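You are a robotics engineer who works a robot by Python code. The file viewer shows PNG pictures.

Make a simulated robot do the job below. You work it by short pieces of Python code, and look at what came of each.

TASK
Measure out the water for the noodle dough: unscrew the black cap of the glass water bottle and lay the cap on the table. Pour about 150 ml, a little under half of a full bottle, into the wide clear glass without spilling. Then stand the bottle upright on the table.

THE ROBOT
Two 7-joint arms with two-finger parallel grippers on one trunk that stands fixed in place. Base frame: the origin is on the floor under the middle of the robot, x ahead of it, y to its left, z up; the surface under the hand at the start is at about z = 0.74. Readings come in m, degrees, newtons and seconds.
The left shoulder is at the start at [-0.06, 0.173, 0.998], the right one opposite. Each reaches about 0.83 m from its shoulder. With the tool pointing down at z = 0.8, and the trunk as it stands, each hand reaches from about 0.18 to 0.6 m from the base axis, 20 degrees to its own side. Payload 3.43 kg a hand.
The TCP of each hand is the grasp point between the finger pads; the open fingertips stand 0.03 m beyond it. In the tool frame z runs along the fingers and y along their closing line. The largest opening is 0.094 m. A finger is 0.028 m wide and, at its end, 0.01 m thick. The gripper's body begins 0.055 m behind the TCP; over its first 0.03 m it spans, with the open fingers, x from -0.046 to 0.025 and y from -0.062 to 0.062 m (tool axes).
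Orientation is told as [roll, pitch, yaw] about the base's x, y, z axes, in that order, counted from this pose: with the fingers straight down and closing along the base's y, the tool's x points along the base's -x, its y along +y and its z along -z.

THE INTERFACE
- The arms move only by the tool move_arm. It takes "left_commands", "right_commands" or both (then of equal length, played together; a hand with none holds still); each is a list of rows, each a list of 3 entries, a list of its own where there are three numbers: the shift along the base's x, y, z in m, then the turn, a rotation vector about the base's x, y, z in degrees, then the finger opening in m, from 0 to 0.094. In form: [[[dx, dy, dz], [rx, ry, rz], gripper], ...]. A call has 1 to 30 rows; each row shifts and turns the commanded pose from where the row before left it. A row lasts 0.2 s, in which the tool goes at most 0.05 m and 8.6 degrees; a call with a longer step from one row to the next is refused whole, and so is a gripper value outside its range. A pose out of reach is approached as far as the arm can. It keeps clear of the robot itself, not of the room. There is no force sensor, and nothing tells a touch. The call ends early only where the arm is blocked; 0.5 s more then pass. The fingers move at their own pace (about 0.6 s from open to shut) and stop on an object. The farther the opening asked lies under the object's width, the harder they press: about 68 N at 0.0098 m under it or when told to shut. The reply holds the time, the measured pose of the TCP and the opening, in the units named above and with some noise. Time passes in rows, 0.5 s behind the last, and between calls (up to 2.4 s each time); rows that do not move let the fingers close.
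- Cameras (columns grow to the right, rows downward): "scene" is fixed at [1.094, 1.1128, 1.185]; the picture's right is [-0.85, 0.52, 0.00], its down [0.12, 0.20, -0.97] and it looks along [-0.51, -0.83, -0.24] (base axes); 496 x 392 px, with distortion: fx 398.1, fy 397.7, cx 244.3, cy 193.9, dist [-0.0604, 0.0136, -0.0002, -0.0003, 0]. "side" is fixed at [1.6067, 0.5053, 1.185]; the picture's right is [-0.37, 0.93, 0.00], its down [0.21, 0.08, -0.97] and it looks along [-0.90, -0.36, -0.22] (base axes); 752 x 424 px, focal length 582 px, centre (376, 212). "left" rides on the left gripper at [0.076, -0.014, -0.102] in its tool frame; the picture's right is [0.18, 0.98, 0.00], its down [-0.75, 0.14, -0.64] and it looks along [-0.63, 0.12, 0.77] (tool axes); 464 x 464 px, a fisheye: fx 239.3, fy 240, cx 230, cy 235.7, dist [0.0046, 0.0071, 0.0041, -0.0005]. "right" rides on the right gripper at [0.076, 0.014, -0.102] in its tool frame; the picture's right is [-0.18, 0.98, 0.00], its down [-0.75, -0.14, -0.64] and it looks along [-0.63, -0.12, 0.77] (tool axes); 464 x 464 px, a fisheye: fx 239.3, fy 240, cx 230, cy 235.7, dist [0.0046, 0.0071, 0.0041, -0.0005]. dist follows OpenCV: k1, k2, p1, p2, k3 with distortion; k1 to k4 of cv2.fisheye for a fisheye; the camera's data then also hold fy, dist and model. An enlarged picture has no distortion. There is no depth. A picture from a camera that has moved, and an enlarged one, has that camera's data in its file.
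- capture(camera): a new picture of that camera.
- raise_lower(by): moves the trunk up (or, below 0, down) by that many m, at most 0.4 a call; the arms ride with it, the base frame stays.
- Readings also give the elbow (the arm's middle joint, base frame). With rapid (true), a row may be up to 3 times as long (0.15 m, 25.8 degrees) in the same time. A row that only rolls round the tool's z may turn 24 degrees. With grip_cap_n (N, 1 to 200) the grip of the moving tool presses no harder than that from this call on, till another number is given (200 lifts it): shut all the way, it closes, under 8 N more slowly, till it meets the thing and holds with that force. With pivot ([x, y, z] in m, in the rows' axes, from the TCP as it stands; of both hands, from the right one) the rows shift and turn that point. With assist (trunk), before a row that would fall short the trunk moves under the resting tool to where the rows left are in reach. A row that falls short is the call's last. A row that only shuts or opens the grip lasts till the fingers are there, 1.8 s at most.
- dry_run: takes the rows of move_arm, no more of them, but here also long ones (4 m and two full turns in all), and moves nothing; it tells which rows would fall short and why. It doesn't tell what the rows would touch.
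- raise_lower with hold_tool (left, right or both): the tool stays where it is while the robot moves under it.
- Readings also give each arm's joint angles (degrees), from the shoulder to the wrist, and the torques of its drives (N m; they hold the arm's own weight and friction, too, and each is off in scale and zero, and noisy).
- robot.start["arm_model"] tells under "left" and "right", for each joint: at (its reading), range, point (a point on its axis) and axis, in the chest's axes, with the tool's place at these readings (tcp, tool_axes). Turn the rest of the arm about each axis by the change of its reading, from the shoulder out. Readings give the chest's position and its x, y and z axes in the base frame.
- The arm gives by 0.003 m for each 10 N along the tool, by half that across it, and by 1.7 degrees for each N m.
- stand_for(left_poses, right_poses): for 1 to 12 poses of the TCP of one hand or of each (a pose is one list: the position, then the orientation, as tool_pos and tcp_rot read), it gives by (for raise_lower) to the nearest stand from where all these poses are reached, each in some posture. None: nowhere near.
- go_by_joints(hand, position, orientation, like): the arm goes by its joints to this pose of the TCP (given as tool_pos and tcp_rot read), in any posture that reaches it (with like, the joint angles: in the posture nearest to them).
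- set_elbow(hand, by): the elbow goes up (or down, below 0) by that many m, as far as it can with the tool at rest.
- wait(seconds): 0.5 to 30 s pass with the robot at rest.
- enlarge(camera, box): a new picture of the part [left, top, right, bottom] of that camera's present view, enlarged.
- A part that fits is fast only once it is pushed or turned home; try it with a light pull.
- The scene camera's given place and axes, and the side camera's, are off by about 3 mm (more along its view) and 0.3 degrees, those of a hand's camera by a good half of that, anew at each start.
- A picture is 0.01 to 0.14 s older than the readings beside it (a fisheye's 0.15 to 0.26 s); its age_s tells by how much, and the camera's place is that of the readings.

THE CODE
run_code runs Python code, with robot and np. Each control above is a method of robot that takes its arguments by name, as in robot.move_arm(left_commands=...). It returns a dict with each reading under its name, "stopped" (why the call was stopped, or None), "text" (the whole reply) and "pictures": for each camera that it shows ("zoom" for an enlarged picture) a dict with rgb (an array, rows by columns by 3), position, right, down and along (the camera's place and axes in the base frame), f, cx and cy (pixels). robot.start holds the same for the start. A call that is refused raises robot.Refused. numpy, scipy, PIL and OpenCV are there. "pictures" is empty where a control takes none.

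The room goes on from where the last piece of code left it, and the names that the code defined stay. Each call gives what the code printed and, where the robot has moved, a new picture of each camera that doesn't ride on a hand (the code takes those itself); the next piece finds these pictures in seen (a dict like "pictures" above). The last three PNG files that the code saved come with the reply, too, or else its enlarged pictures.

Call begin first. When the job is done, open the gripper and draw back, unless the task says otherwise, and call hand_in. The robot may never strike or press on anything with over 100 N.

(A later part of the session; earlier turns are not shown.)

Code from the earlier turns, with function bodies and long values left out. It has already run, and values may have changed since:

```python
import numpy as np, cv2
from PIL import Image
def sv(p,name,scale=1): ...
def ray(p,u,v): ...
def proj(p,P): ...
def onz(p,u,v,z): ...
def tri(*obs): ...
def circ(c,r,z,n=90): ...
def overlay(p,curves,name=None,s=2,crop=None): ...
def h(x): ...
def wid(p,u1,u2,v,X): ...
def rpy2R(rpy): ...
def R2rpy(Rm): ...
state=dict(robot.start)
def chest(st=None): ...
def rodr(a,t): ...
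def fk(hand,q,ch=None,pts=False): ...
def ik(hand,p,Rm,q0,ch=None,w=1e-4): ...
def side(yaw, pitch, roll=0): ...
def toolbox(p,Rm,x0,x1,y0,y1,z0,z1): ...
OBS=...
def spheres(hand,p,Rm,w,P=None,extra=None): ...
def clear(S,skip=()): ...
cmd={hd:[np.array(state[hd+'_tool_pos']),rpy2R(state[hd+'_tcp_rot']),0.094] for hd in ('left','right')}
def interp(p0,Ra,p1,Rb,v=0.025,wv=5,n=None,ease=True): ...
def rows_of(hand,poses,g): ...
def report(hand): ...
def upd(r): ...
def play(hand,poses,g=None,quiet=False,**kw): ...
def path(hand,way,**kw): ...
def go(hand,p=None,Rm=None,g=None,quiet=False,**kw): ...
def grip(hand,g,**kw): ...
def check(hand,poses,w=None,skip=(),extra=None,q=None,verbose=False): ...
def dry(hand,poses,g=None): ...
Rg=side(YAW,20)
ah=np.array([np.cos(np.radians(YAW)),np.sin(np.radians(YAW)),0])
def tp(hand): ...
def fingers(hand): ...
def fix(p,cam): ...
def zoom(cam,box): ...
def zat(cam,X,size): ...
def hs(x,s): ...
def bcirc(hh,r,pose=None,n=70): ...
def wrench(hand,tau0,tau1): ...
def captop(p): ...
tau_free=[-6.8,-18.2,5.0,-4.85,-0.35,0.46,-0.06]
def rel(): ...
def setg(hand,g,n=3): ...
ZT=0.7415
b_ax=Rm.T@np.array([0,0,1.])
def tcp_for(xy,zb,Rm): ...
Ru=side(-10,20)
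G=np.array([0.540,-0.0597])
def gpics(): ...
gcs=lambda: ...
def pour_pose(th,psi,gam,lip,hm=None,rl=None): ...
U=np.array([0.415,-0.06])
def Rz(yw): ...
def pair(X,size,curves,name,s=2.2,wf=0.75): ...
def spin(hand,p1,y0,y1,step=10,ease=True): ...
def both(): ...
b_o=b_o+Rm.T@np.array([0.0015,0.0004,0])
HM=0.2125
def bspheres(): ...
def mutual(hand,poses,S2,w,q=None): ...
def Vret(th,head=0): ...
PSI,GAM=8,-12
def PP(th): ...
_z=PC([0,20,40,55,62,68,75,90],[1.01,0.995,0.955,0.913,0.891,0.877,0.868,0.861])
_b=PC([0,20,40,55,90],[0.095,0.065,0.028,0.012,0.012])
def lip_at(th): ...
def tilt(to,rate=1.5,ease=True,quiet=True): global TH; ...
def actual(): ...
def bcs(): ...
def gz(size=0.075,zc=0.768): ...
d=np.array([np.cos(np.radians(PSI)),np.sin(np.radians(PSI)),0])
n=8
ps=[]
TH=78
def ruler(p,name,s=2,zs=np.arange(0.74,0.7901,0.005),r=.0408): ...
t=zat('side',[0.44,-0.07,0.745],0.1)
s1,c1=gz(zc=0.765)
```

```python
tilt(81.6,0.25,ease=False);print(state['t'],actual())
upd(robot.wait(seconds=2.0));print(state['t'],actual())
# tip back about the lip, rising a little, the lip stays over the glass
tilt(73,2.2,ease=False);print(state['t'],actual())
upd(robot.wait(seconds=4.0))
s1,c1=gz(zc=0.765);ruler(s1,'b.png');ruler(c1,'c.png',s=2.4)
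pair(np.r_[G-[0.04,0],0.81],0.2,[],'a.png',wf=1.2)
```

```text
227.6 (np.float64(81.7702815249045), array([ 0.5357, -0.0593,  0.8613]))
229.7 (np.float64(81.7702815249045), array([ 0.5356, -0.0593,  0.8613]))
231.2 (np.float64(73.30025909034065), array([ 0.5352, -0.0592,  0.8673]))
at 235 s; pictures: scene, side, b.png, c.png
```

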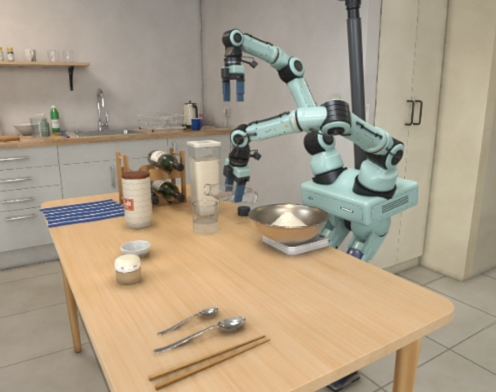

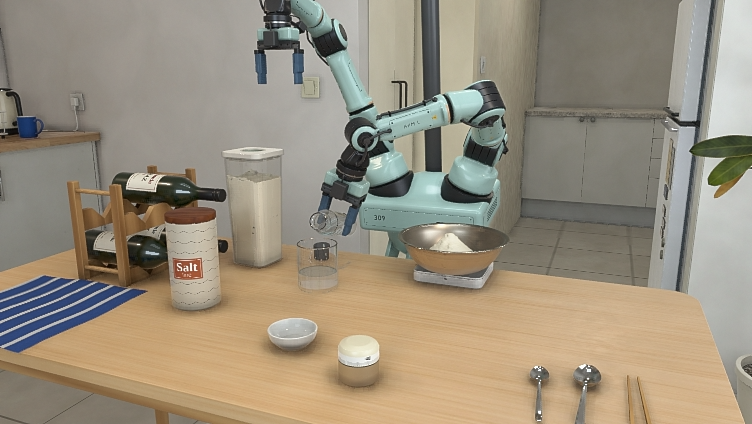

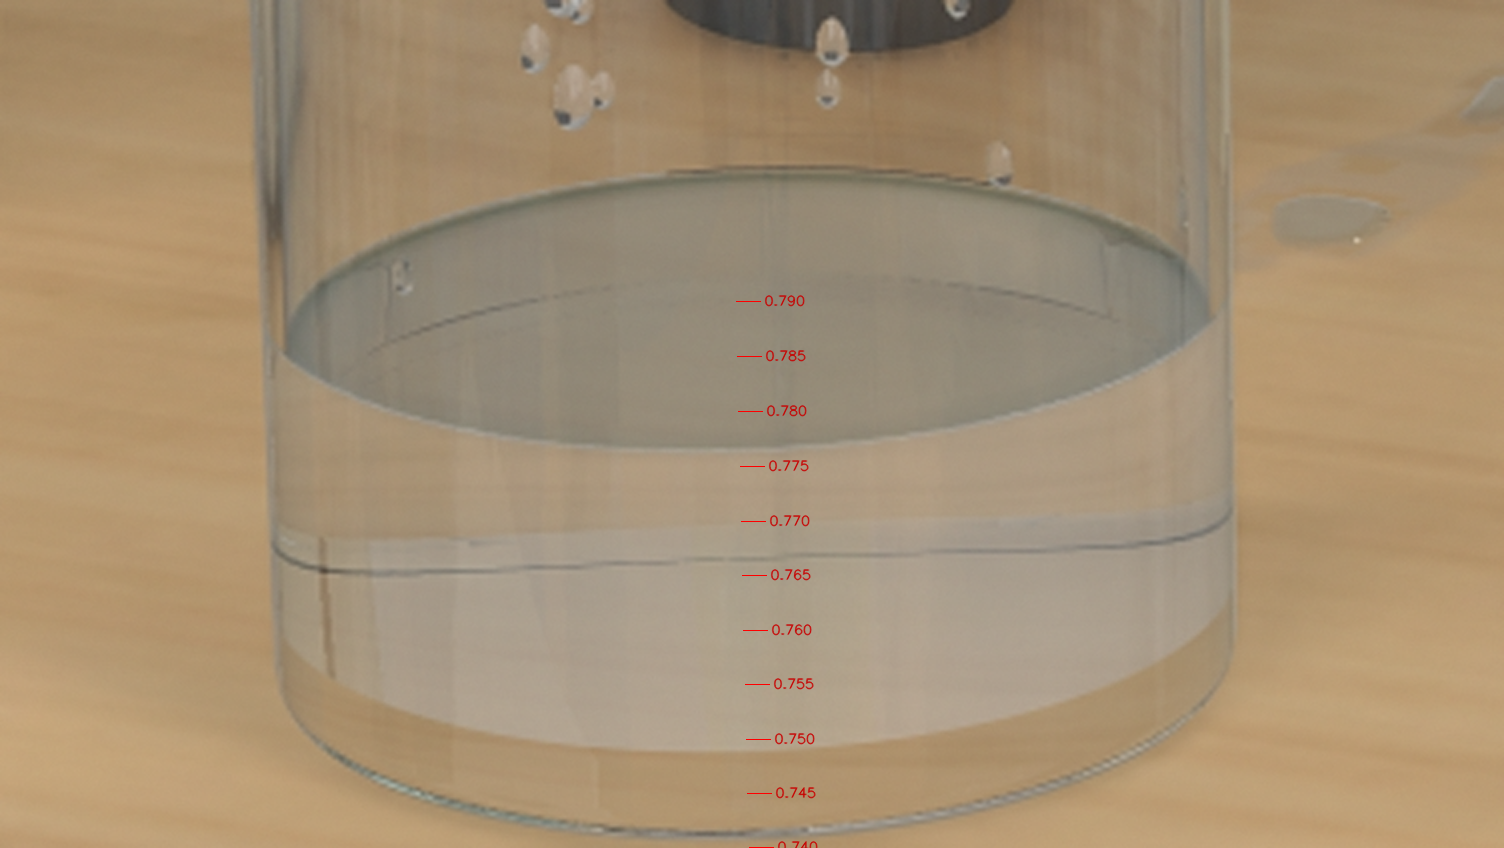

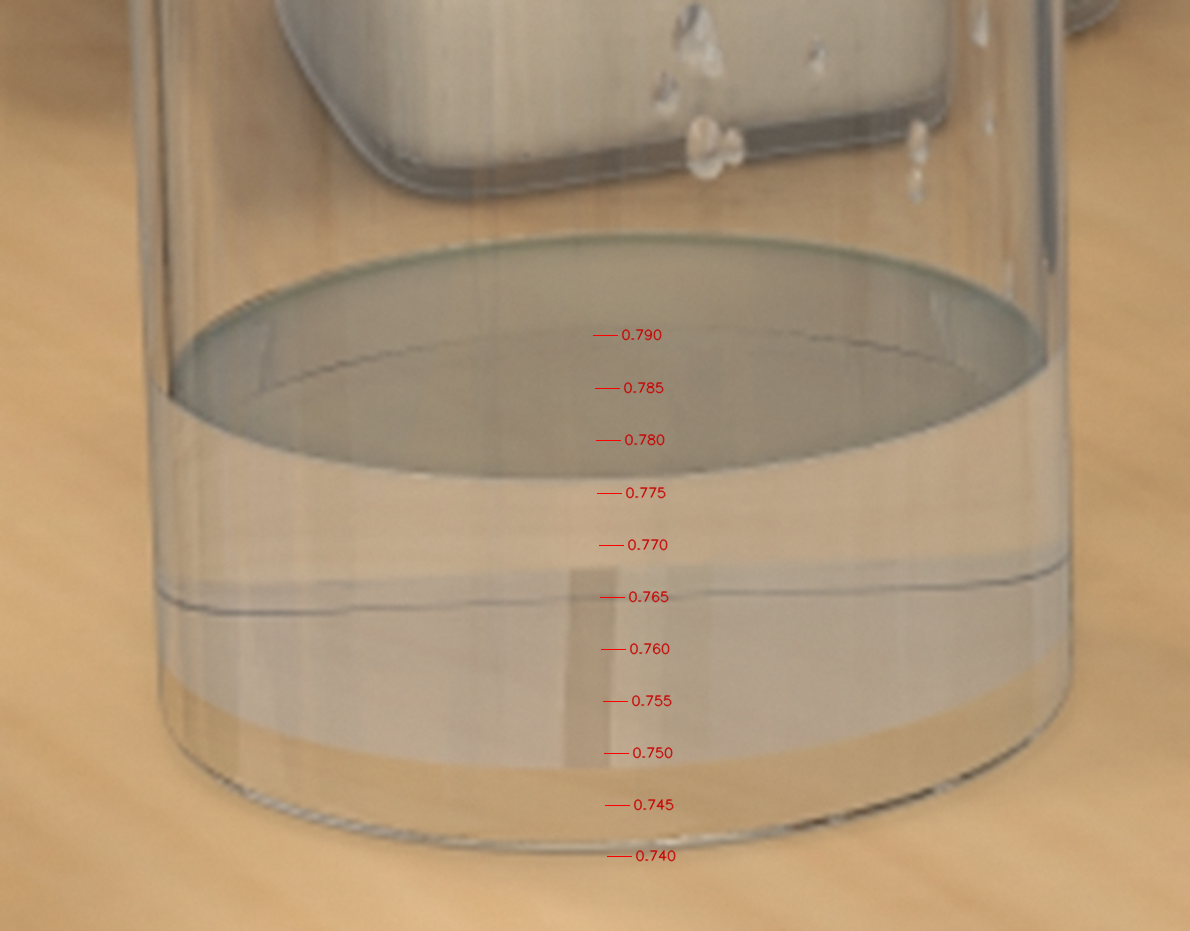

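```python
tilt(45,2.0);tilt(0,2.2,quiet=False);upd(robot.wait(seconds=3))
p,Rm=tp('left');o=p+Rm@b_o;ax=Rm@b_ax
a=zat('side',o+ax*0.105,0.24);b=zat('scene',o+ax*0.105,0.24)
def bruler(p,name,s):
    im=cv2.resize(p['rgb'],None,fx=s,fy=s,interpolation=cv2.INTER_CUBIC)
    u=np.array(p['position'])-o;u-=ax*(u@ax);u/=np.linalg.norm(u)
    for z in list(np.arange(0,0.161,0.01)):
        q=(proj(p,o+ax*z+u*.0266)[0]+.5)*s-.5;x,y=int(round(q[0])),int(round(q[1]))
        cv2.line(im,(x-10,y),(x+10,y),(255,0,0),1);cv2.putText(im,'%.0f'%(z*1000),(x+14,y+4),cv2.FONT_HERSHEY_SIMPLEX,.45,(200,0,0),1,cv2.LINE_AA)
    for q in (proj(p,bcirc(HM,.0194))+.5)*s-.5: cv2.circle(im,(int(round(q[0])),int(round(q[1]))),1,(255,0,0),-1)
    W=im.shape[1];return im[:,W//2-330:W//2+330]
i1=bruler(a,'',2.6);i2=bruler(b,'',2.85);H=min(i1.shape[0],i2.shape[0]);Image.fromarray(np.hstack([i1[:H],i2[:H]])).save('a.png')
```

```text
left t 246.4 pos [ 0.4185 -0.0722  0.8953] err mm [-0.3 -0.8 -1.8] rot err [0.09 0.08 0.09] w 0.0572 
  q [-12.8, 44.5, 25.0, 123.5, -150.7, 69.5, 134.7] tau [-6.08, -15.06, 5.78, -4.0, -1.49, 1.53, 0.05] elbow [0.2105, 0.1778, 1.1784]
at 249 s; pictures: scene, side, a.png
```

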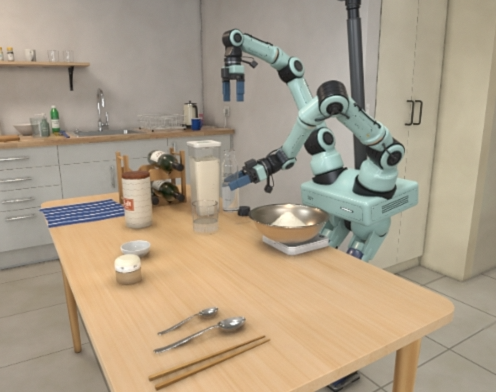

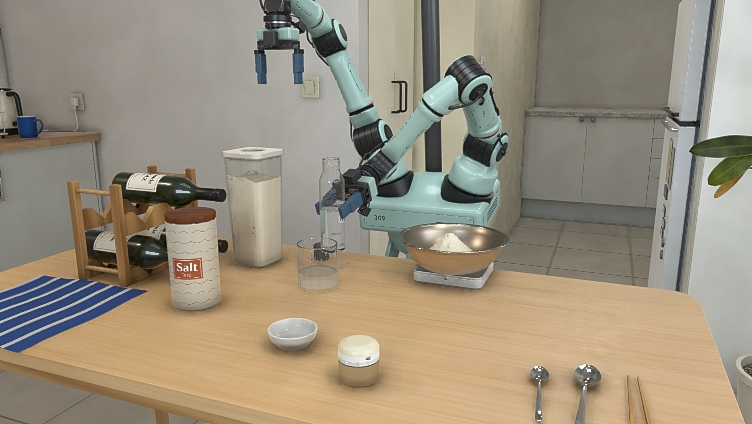

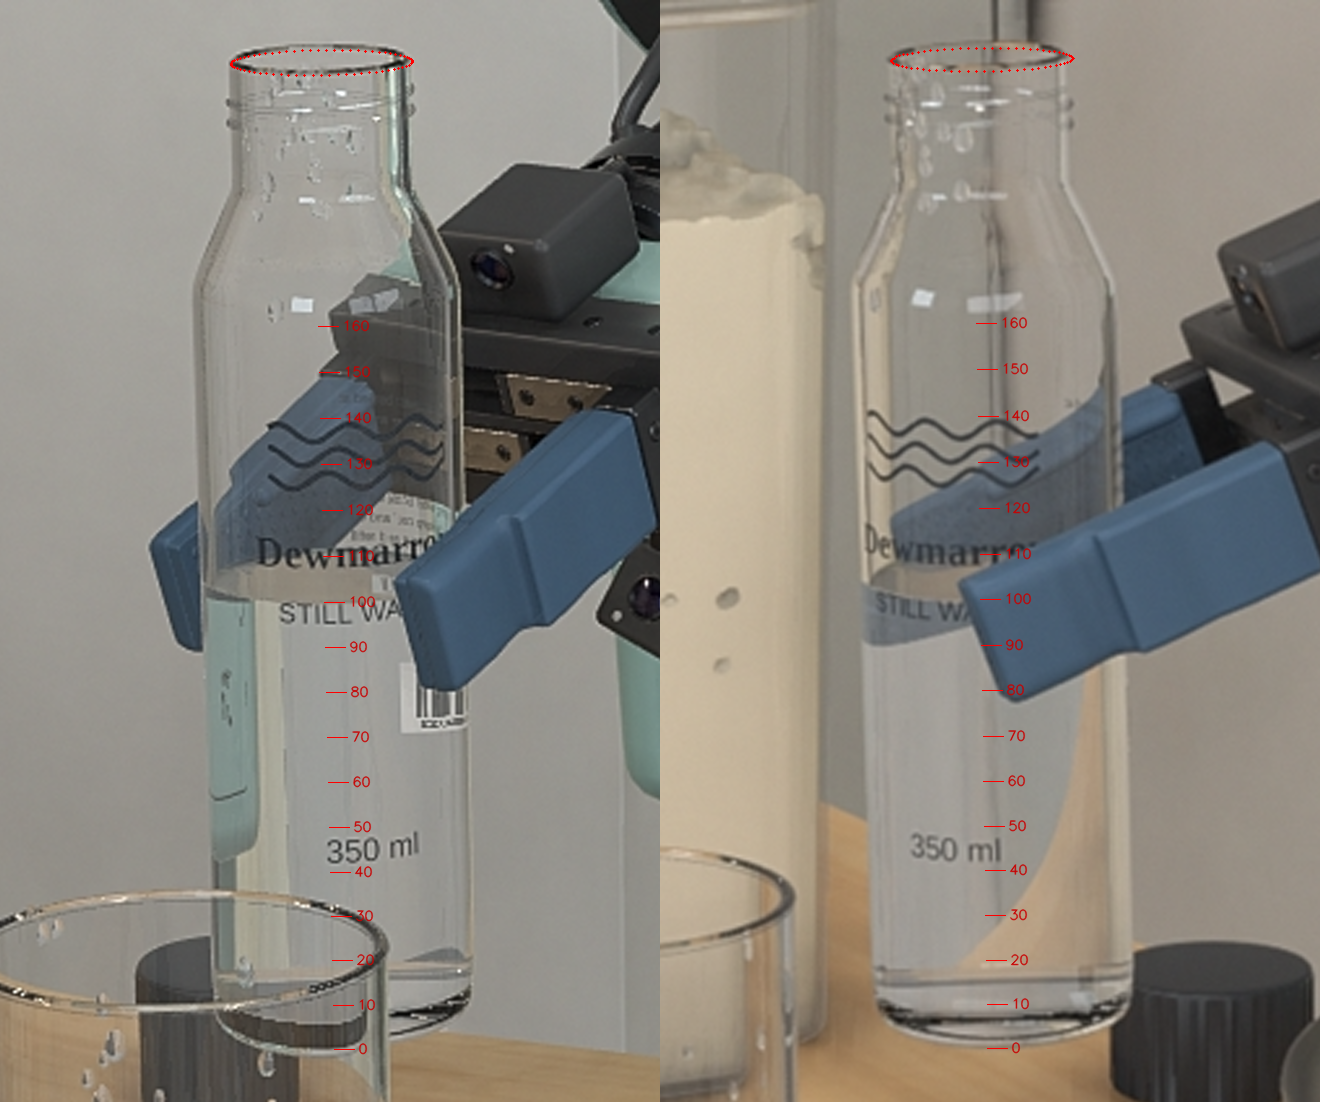

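```python
def lip_at(th):
    s=np.clip((th-68)/11,0,1);s=s*s*(3-2*s)
    return np.r_[G-d[:2]*_b(th),_z(th)]+d*(0.008+0.012*s)+np.array([0,0,0.0055*s])
ps=[PP(t) for t in np.arange(0,84,2.)];check('left',ps,w=0.058,skip=('bottle',),extra=bspheres());dry('left',ps)
tilt(55,2.2);tilt(79,1.0);upd(robot.wait(seconds=2));print(actual(),lip_at(TH))
pair(np.r_[G-[0.02,0],0.82],0.2,[],'a.png',wf=1.2)
```

```text
clear {'table': (0.045, 'brim'), 'bowl': (0.096, 'body'), 'glass': (0.009, 'bottle'), 'flour': (0.093, 'finger'), 'cap': (0.035, 'brim')} q_end [  1.  59.  49.  65. -41.  75.  46.] maxerr 0.0 max wrist dist 0.562
every row is in reach
(np.float64(78.73315346936472), array([ 0.547 , -0.0591,  0.8692])) [ 0.5479 -0.0586  0.8707]
at 268 s; pictures: scene, side
```

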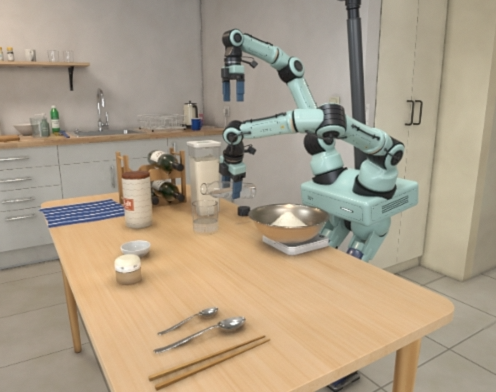

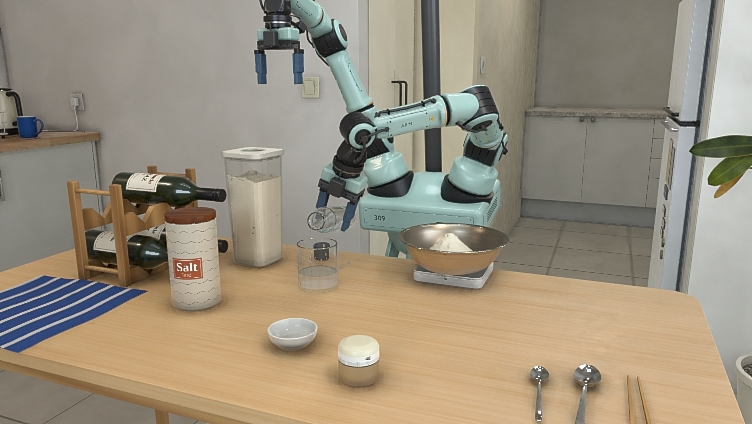

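```python
pair(np.r_[G-[0.02,0],0.82],0.2,[],'a.png',wf=1.05)
```

```text
at 268 s; pictures: a.png
```

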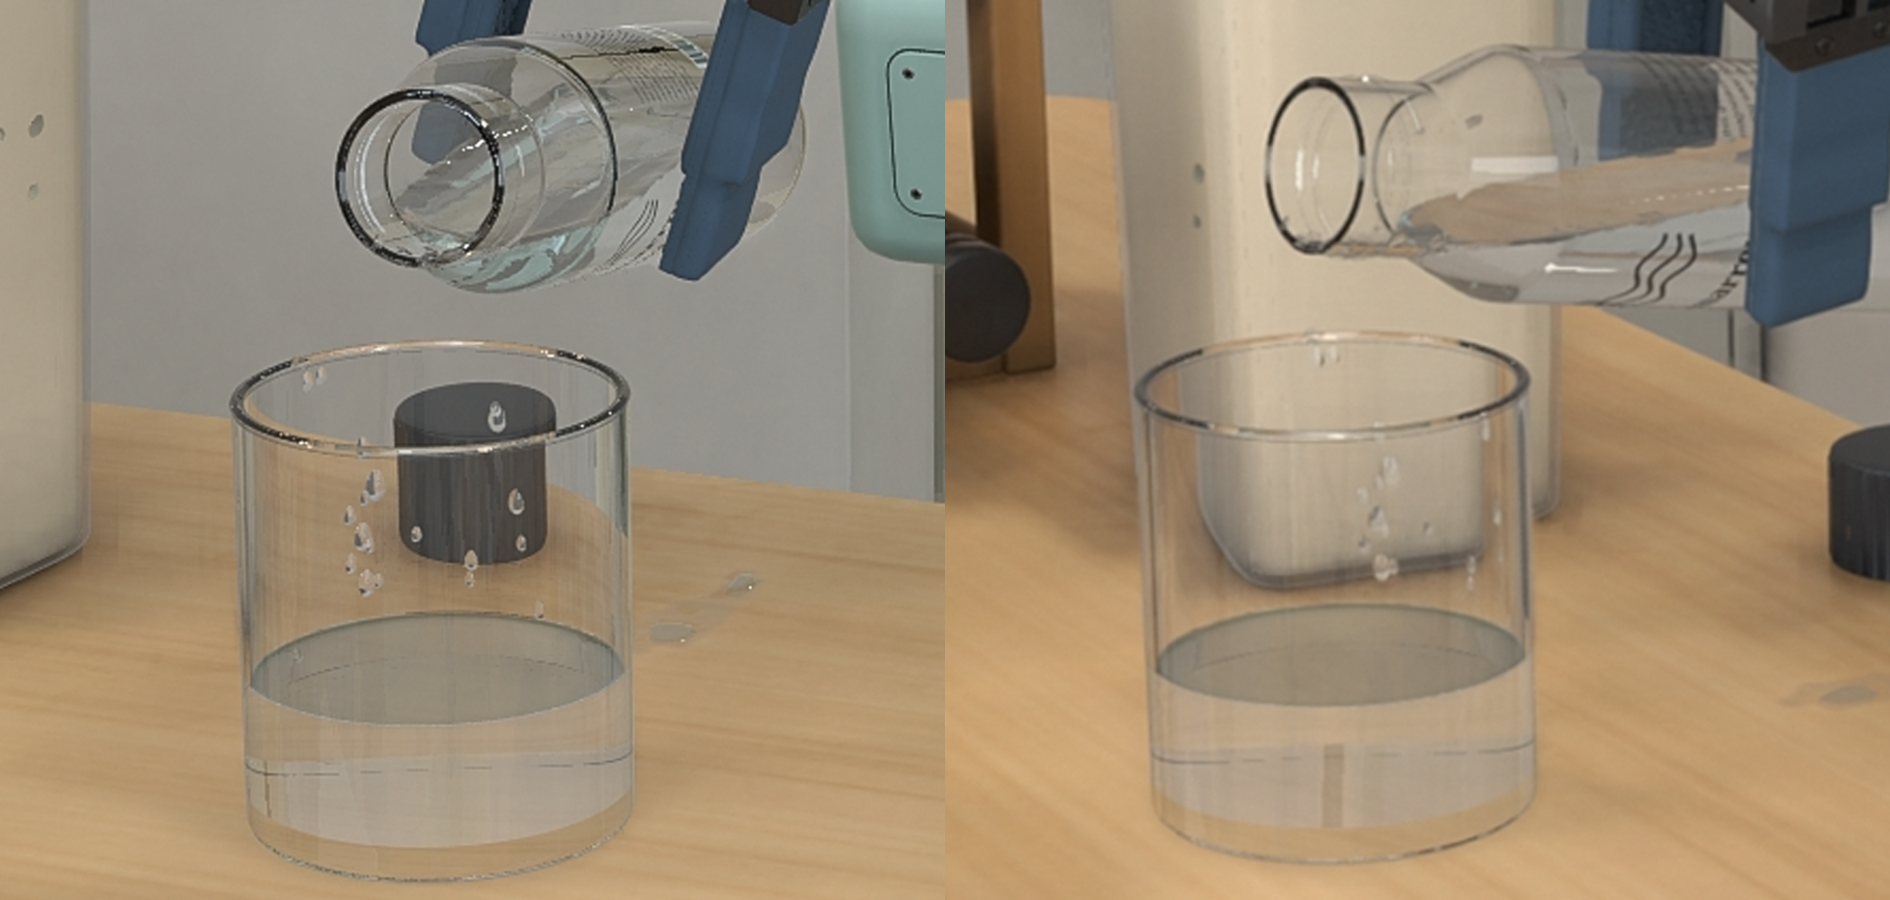

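```python
tilt(82.3,0.7,ease=False);t1=state['t'];print(state['t'],actual())
pair(np.r_[G-[0.02,0],0.82],0.2,[],'a.png',wf=1.05)
upd(robot.wait(seconds=2.0));print(state['t'],actual())
tilt(76,2.1,ease=False);print(state['t'],actual())
upd(robot.wait(seconds=4.0))
s1,c1=gz(zc=0.765);ruler(s1,'b.png');ruler(c1,'c.png',s=2.4)
```

```text
269.2 (np.float64(82.07977383004908), array([ 0.5479, -0.0582,  0.8688]))
272.8 (np.float64(82.06820039606262), array([ 0.5479, -0.0581,  0.8689]))
273.9 (np.float64(76.15083243415718), array([ 0.5439, -0.0597,  0.8693]))
at 278 s; pictures: scene, side, a.png, b.png, c.png
```

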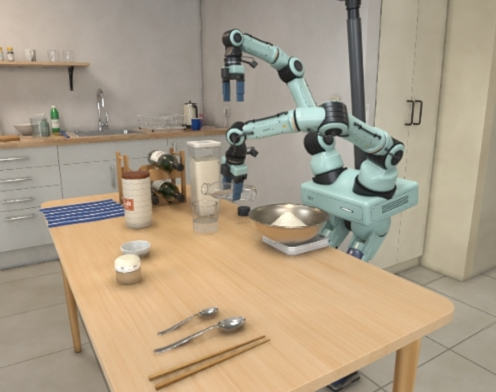

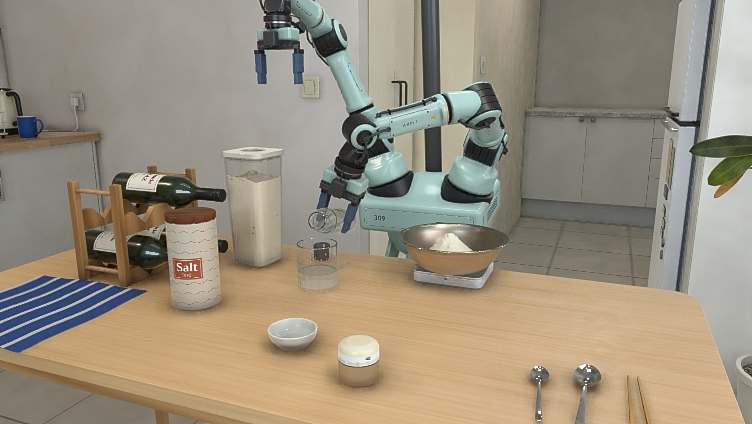

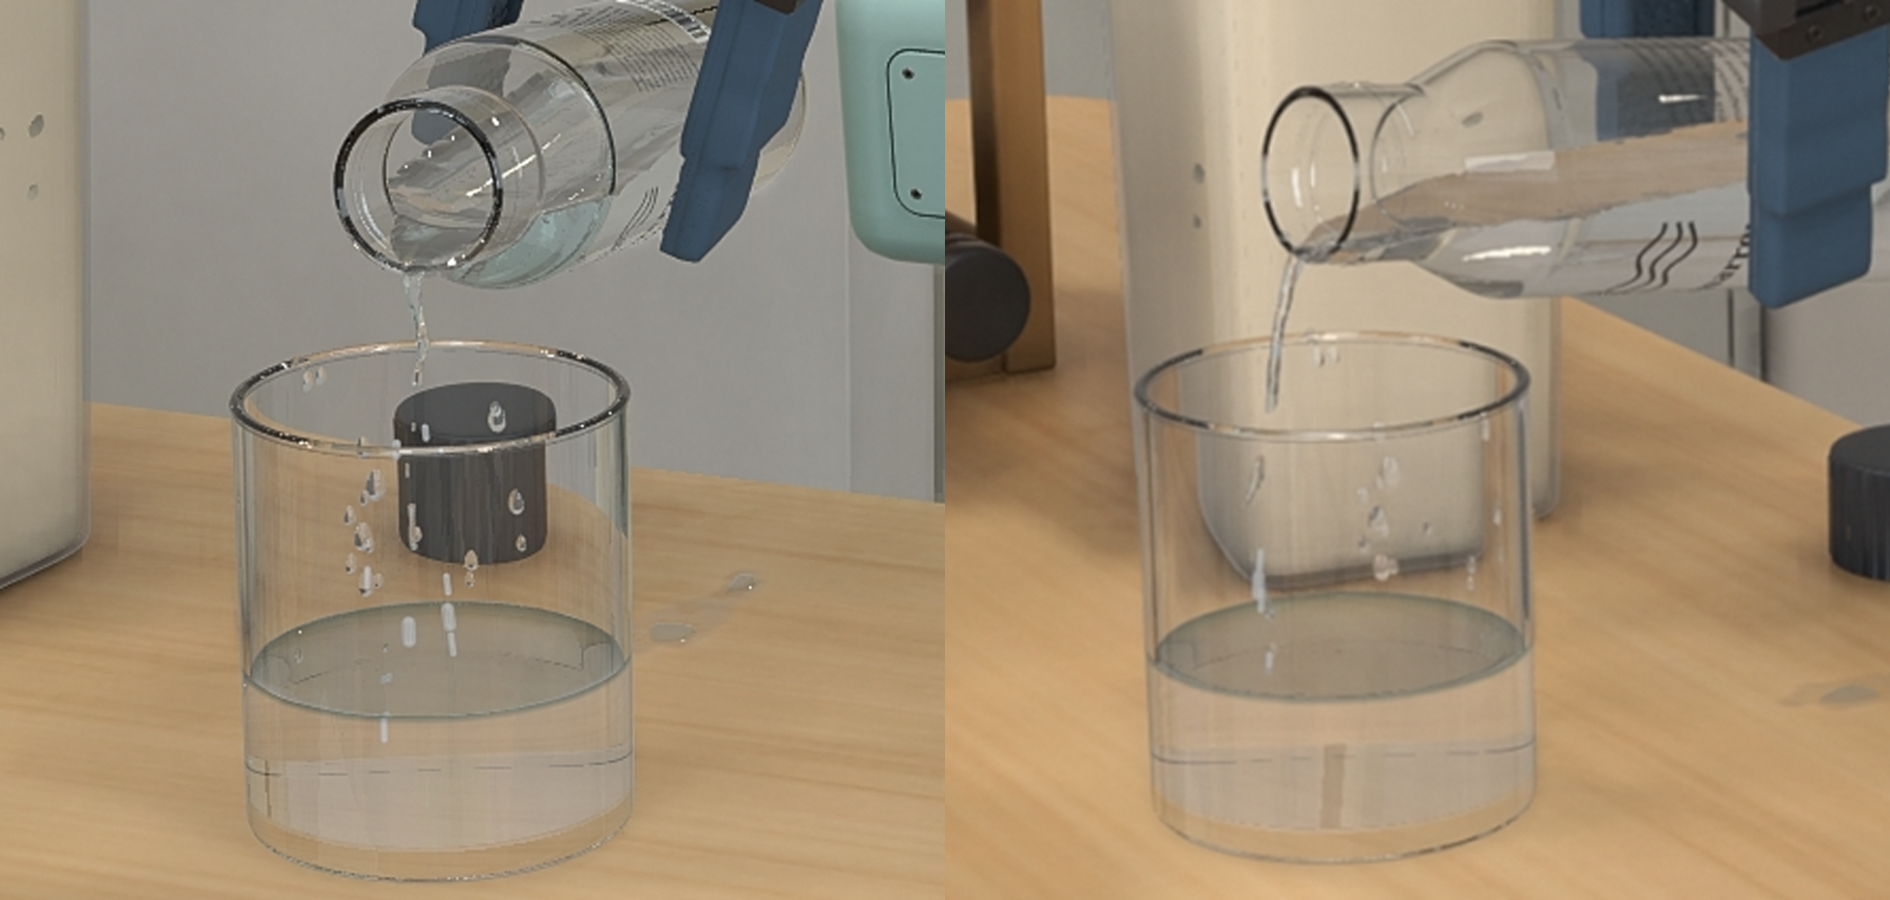

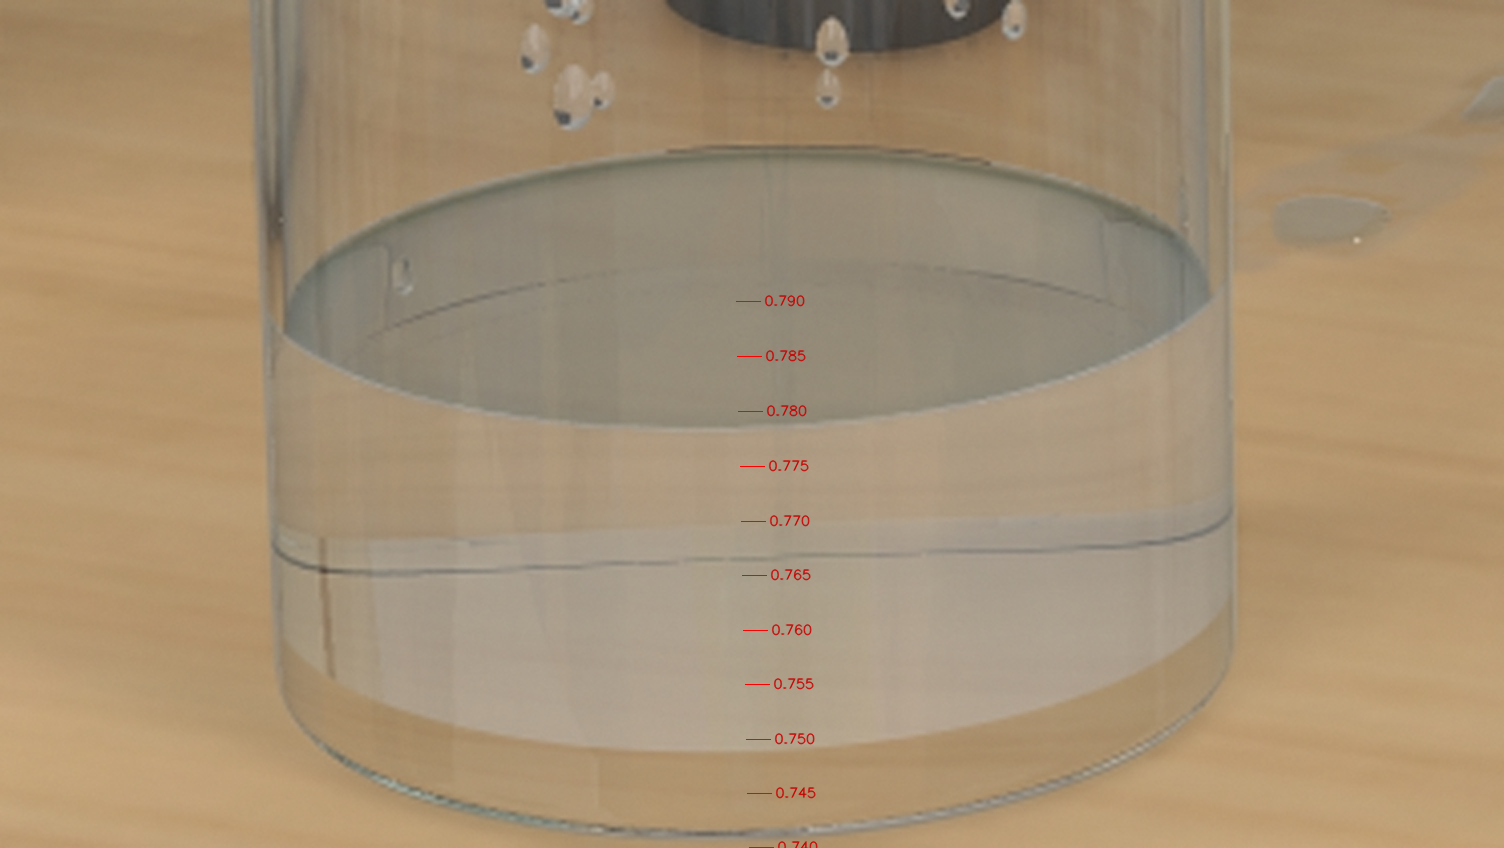

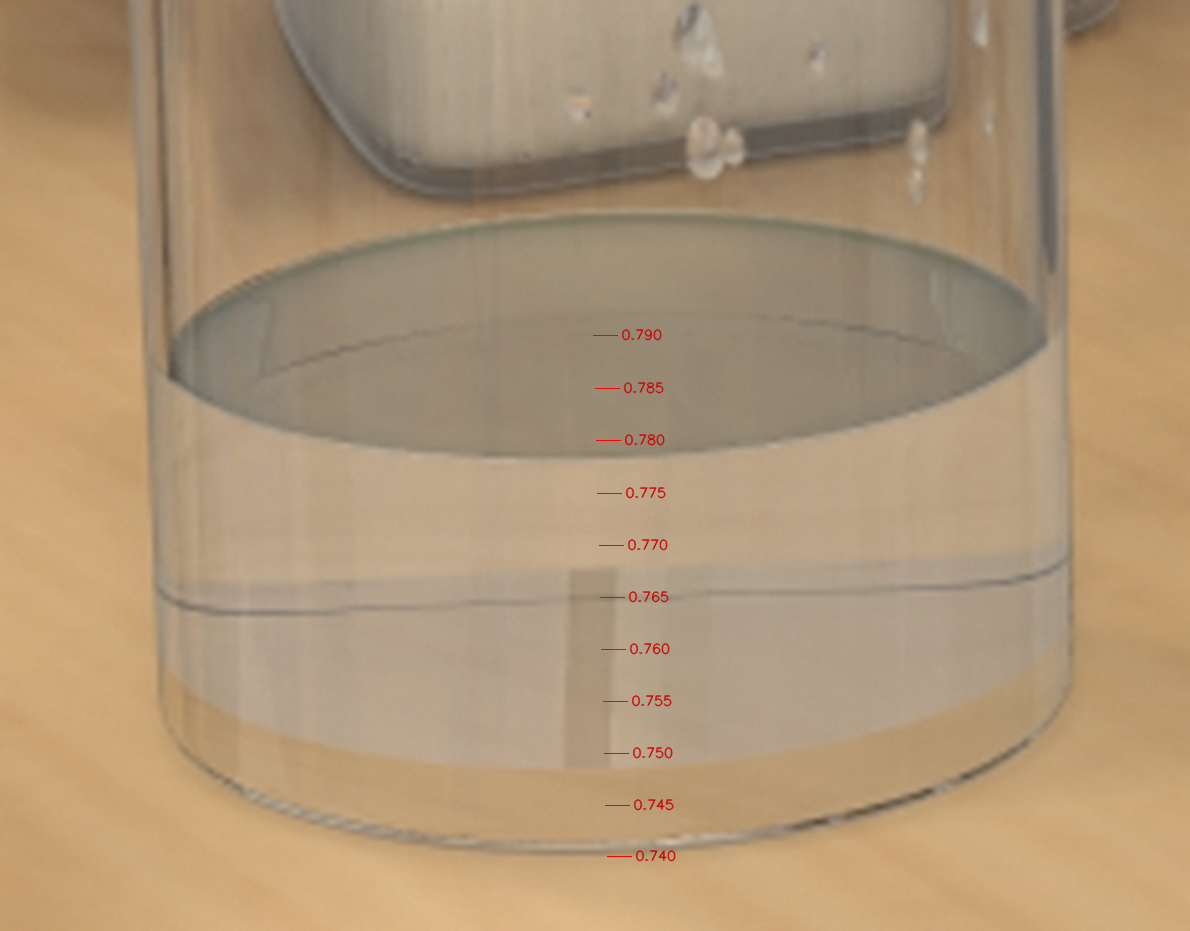

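```python
tilt(45,2.0);tilt(0,2.2,quiet=False)
B0=np.array([0.699,0.066])
p=cmd['left'][0].copy();p[2]=tcp_for(U,0.878,Ru)[2]
ps=path('left',[(p,Rg),(tcp_for(B0-[0.03,0],0.878,Rg),Rg),(tcp_for(B0,0.79,Rg),Rg),(tcp_for(B0,ZT+0.008,Rg),Rg)],v=0.014)
check('left',ps,w=0.058,skip=('bottle',),extra=bspheres());dry('left',ps)
play('left',ps);upd(robot.wait(seconds=1));report('left')
pair(np.r_[B0-[0.04,0],0.85],0.3,bcs(),'a.png',wf=1.0)
```

```text
left t 289.8 pos [ 0.4164 -0.0721  0.8972] err mm [-2.4 -0.7 -1.9] rot err [-0.25  0.15 -0.05] w 0.0572 
  q [-14.8, 43.6, 22.6, 123.9, -150.7, 68.7, 136.8] tau [-6.3, -14.49, 5.8, -4.63, -1.31, 1.45, 0.01] elbow [0.2046, 0.1761, 1.1881]
clear {'table': (0.009, 'bottle'), 'bowl': (0.024, 'j6'), 'glass': (0.032, 'bottle'), 'flour': (0.094, 'finger'), 'dish': (0.032, 'brim'), 'cap': (0.085, 'brim')} q_end [   8.   65.   30.   64. -162.   24.  116.] maxerr 0.0 max wrist dist 0.563
every row is in reach
left t 301.7 pos [0.6826 0.0698 0.8501] err mm [ 0.1  1.9 -1. ] rot err [-0.13  0.02  0.02] w 0.0572 
  q [5.6, 63.4, 24.9, 64.8, -164.2, 23.8, 122.5] tau [-7.65, -20.81, 6.75, -6.66, -0.8, 1.0, 0.02] elbow [0.2547, 0.2261, 1.0538]
left t 302.7 pos [0.6826 0.0697 0.85  ] err mm [ 0.1  1.8 -1.1] rot err [-0.1   0.02  0.02] w 0.0572 
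  q [5.6, 63.4, 24.9, 64.8, -164.2, 23.8, 122.4] tau [-8.15, -21.6, 6.22, -5.9, -0.69, 1.03, 0.01] elbow [0.2547, 0.2261, 1.0538]
at 303 s; pictures: scene, side, a.png
```

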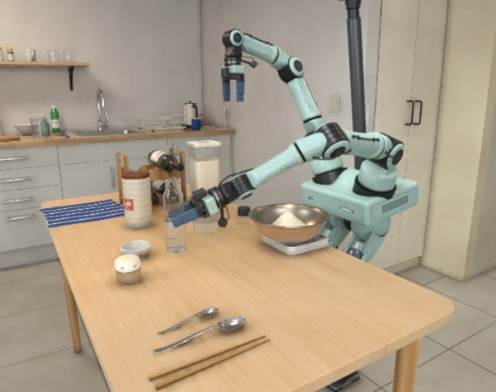

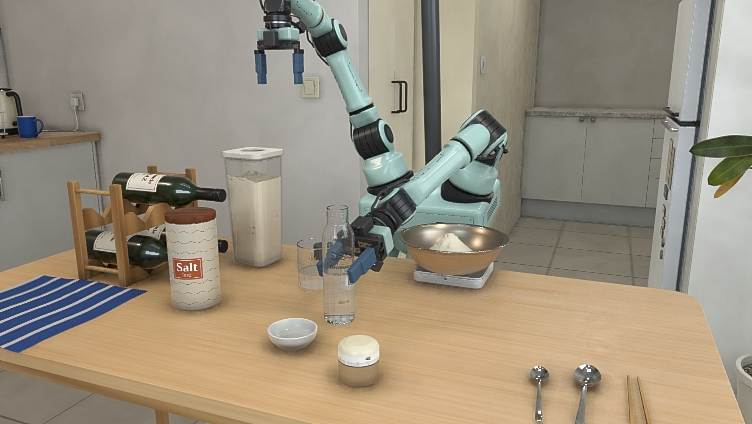

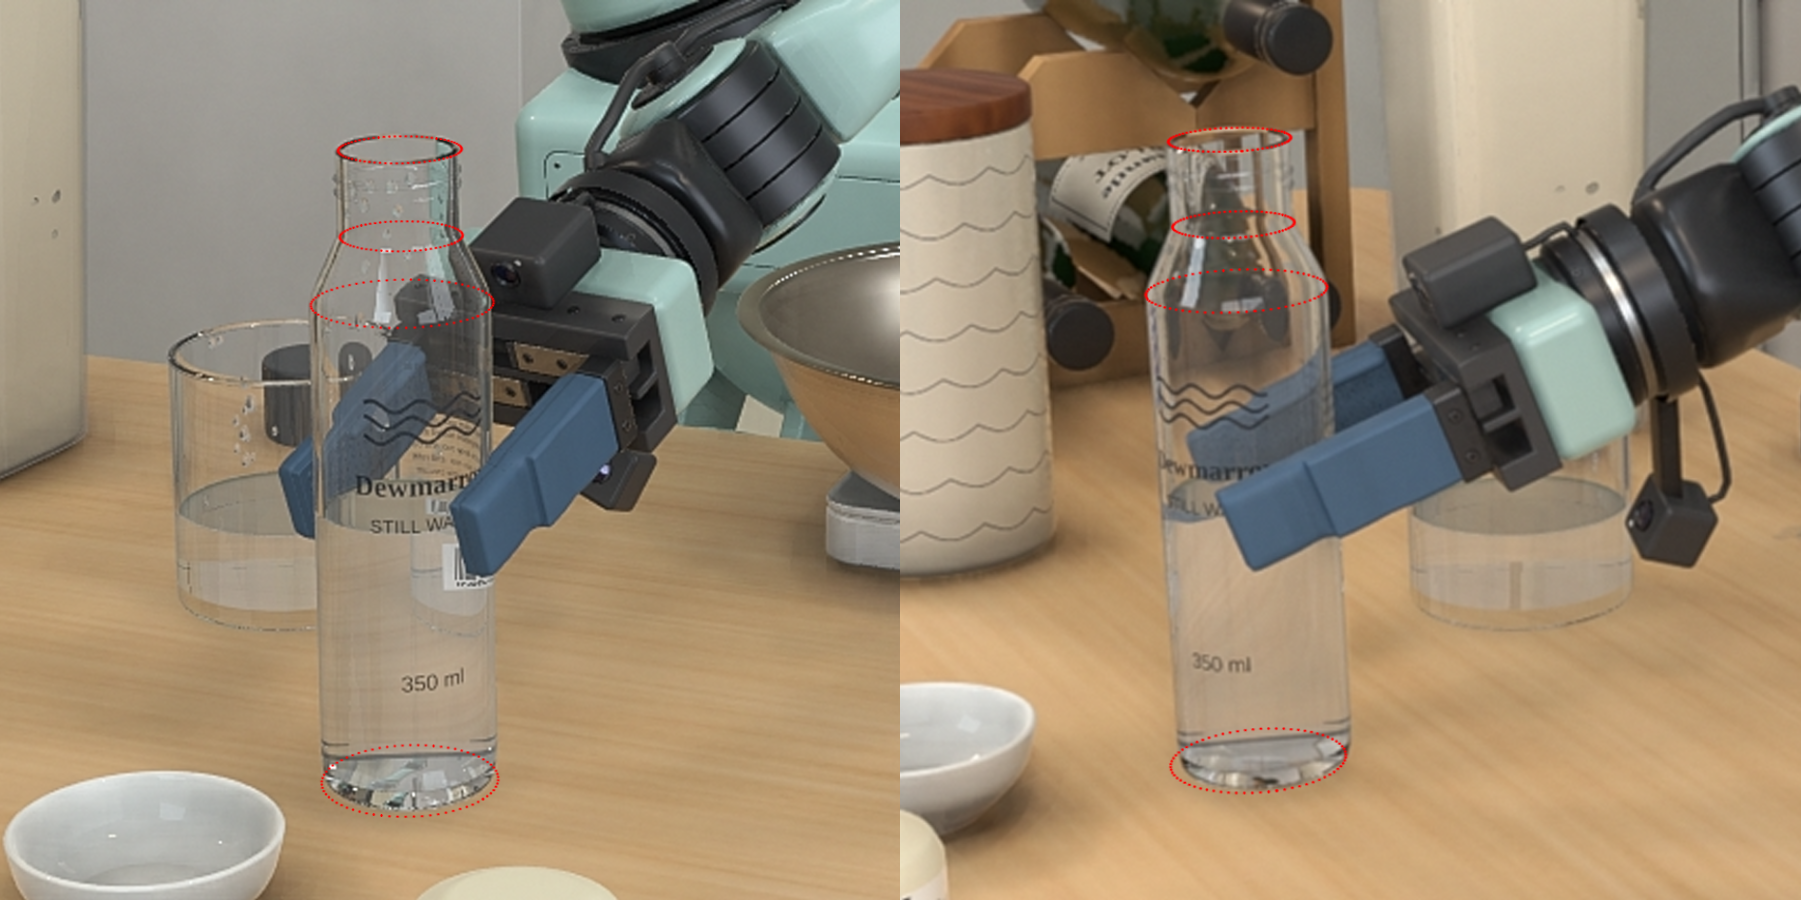

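```python
go('left',cmd['left'][0]+[0.003,-0.001,-0.004],v=0.003,quiet=True);upd(robot.wait(seconds=0.5));t0=state['left_joint torques'];print(state['left_tool_pos'],state['left_joint angles'])
touched=False
for k in range(8):
    play('left',[(cmd['left'][0]-[0,0,0.0012],cmd['left'][1])],quiet=True);upd(robot.wait(seconds=0.6))
    F=wrench('left',t0,state['left_joint torques']);print(cmd['left'][0][2].round(4),state['left_tool_pos'],F.round(1),wrench('left',tau_free,state['left_joint torques']).round(1))
    if F[2]>4.5: touched=True;break
print(touched)
if touched:
    setg('left',0.056);setg('left',0.063);setg('left',0.088);report('left')
Bn=(tp('left')[0]+tp('left')[1]@b_o)[:2];print(Bn);OBS['bottle']=(Bn,.029,.955)
pair(np.r_[B0-[0.04,0],0.85],0.3,[circ(Bn,.0194,ZT+HM),circ(Bn,.029,ZT)],'a.png',wf=1.0)
```

```text
[0.6851, 0.0667, 0.8462] [5.3, 64.5, 24.9, 63.3, -164.2, 23.5, 122.2]
0.8459 [0.6842, 0.0663, 0.8436] [0.7 0.4 0.2] [ 2.2  0.1 -4.9]
0.8447 [0.6834, 0.0679, 0.8431] [ 1.7 -0.3  2.4] [ 3.2 -0.6 -2.7]
0.8435 [0.6831, 0.0679, 0.843] [ 0.7 -0.1  6.1] [ 2.1 -0.5  1. ]
True
left t 310.4 pos [0.684  0.0664 0.8433] err mm [-1.5 -0.5 -0.2] rot err [-0.24  0.04 -0.06] w 0.0878 
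  q [6.4, 65.4, 27.2, 63.0, -164.1, 23.8, 119.9] tau [-6.81, -18.24, 5.32, -4.73, -0.38, 0.55, -0.02] elbow [0.2546, 0.2283, 1.0424]
[0.7005 0.064 ]
at 310 s; pictures: scene, side, a.png
```

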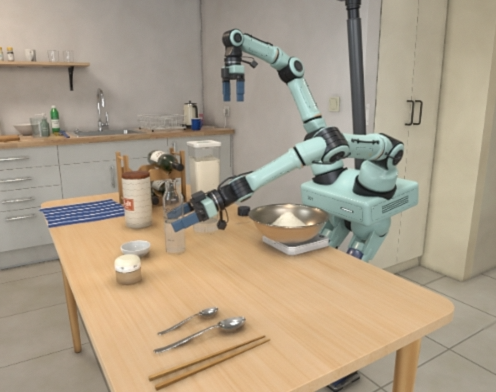

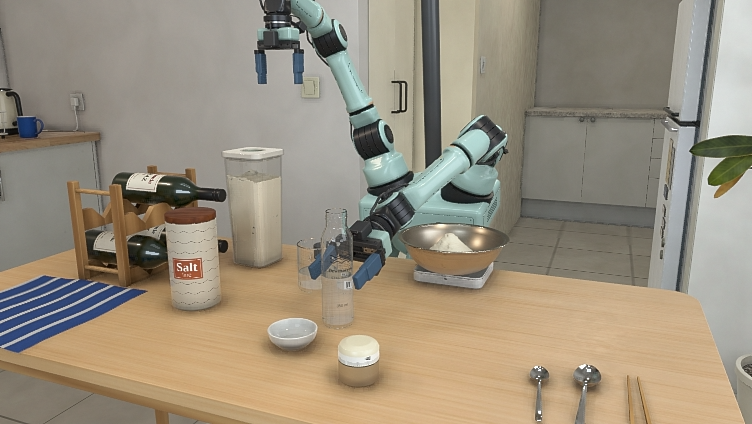

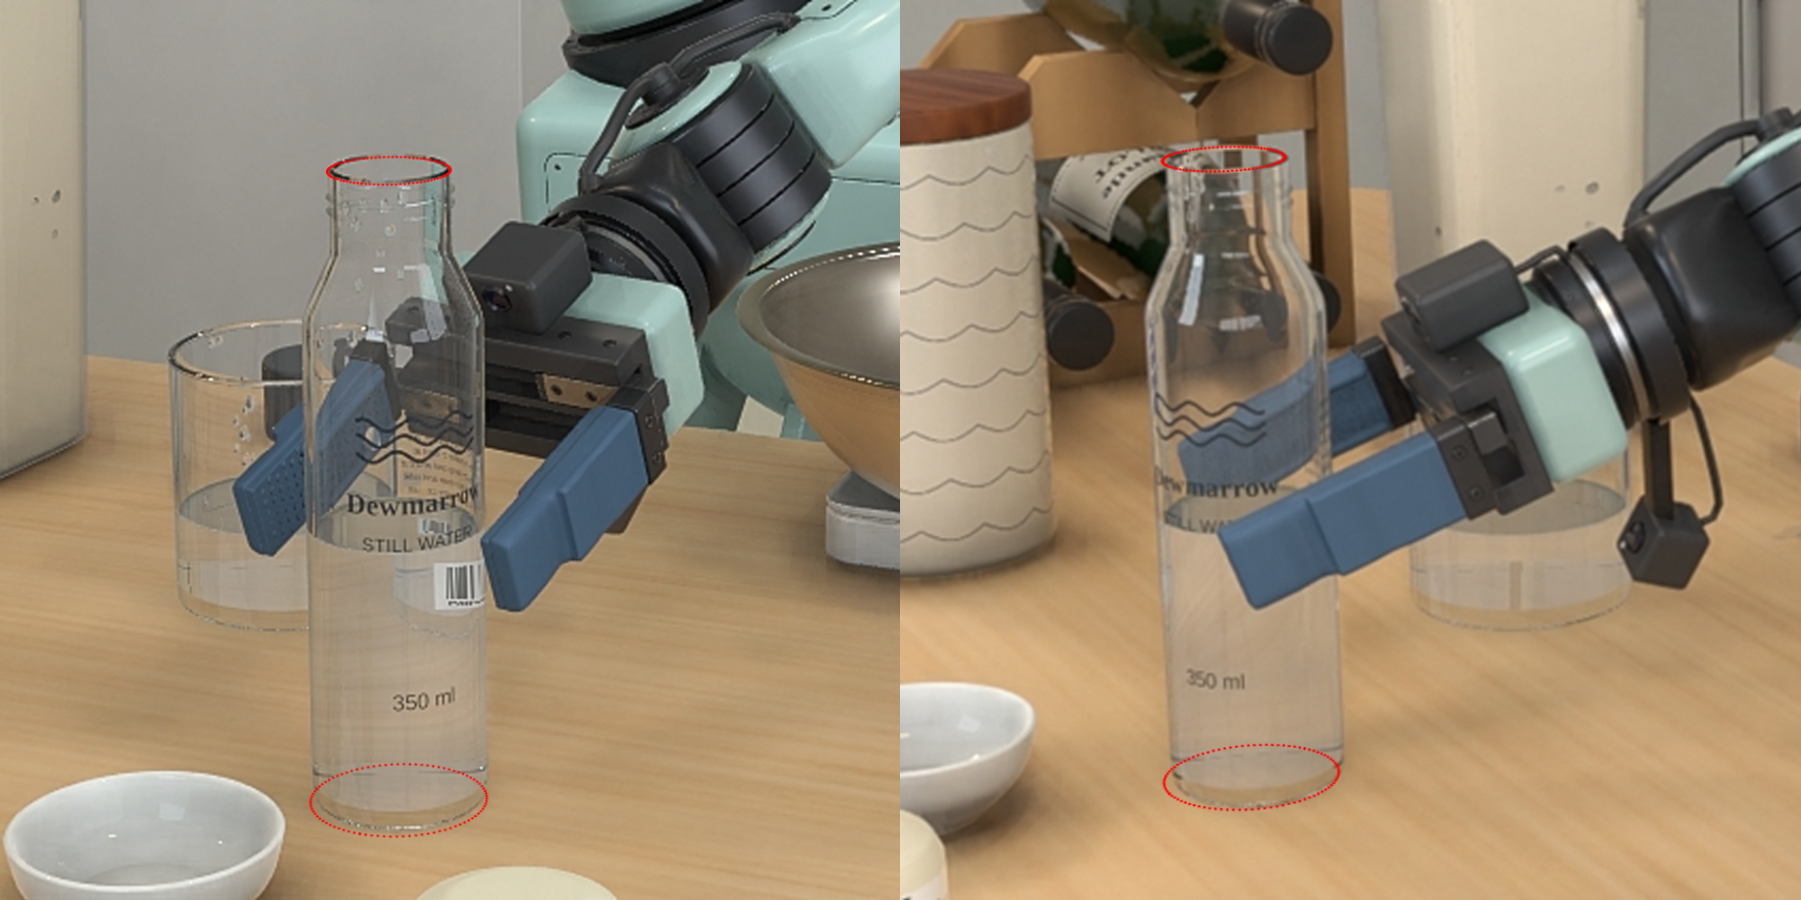

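```python
setg('left',0.094,2)
p=cmd['left'][0].copy()
ps=path('left',[(p-0.015*ah+[0,0,0.05],Rg),(p-0.05*ah+[0,0,0.13],Rg),(p-0.13*ah+[0,0,0.23],Rg)],v=0.018)
check('left',ps);dry('left',ps);play('left',ps)
ps=path('left',[([0.38,0.14,1.16],Rz(0))],v=0.025,wv=5);check('left',ps);dry('left',ps);play('left',ps)
upd(robot.wait(seconds=2))
Lp=robot.capture(camera='left')['pictures']['left'];Rp=robot.capture(camera='right')['pictures']['right']
sv(np.hstack([Lp['rgb'],Rp['rgb']]),'c.png',2)
o=np.r_[Bn,ZT];ax=np.array([0,0,1.])
a=zat('side',o+ax*0.105,0.25);b=zat('scene',o+ax*0.105,0.25)
def bruler2(p,s):
    im=cv2.resize(p['rgb'],None,fx=s,fy=s,interpolation=cv2.INTER_CUBIC)
    u=np.array(p['position'])-o;u-=ax*(u@ax);u/=np.linalg.norm(u)
    for z in list(np.arange(0.08,0.111,0.005))+[.16]:
        q=(proj(p,o+ax*z+u*.0266)[0]+.5)*s-.5;x,y=int(round(q[0])),int(round(q[1]))
        cv2.line(im,(x-10,y),(x+10,y),(255,0,0),1);cv2.putText(im,'%.0f'%(z*1000),(x+14,y+4),cv2.FONT_HERSHEY_SIMPLEX,.45,(200,0,0),1,cv2.LINE_AA)
    for q in (proj(p,circ(Bn,.0194,ZT+HM))+.5)*s-.5: cv2.circle(im,(int(round(q[0])),int(round(q[1]))),1,(255,0,0),-1)
    W=im.shape[1];return im[:,W//2-400:W//2+400]
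i1=bruler2(a,2.6);i2=bruler2(b,2.85);H=min(i1.shape[0],i2.shape[0]);Image.fromarray(np.hstack([i1[:H],i2[:H]])).save('a.png')
t=zat('scene',[0.50,-0.03,0.80],0.34);overlay(t,[],'b.png',s=2.6)
```

```text
clear {'table': (0.041, 'cam'), 'bowl': (0.022, 'j6'), 'glass': (0.058, 'body'), 'dish': (0.08, 'finger'), 'bottle': (0.016, 'finger')} q_end [   2.   21.   24.   99. -133.   23.  109.] maxerr 0.0 max wrist dist 0.565
every row is in reach
left t 316.4 pos [0.5567 0.0889 1.0729] err mm [-0.7 -0.6 -0.6] rot err [-0.24  0.04 -0.06] w 0.0935 
  q [4.1, 21.3, 26.0, 99.8, -133.6, 23.7, 109.0] tau [-5.03, -13.38, 4.29, -5.73, -0.29, 0.26, -0.05] elbow [0.1233, 0.2689, 1.2436]
clear {} q_end [ -3.  21.  36.  58. -35. 106.  27.] maxerr 0.0 max wrist dist 0.576
every row is in reach
left t 321.2 pos [0.3779 0.1408 1.1584] err mm [-2.1  0.8 -1.6] rot err [ 0.1 -0.3 -0.1] w 0.0935 
  q [-8.1, 19.2, 26.1, 60.8, -30.8, 103.5, 24.6] tau [-5.03, -11.42, 3.4, -5.17, 0.13, 0.11, -0.07] elbow [0.1153, 0.2432, 1.2668]
at 323 s; pictures: scene, side, c.png, a.png, b.png
```

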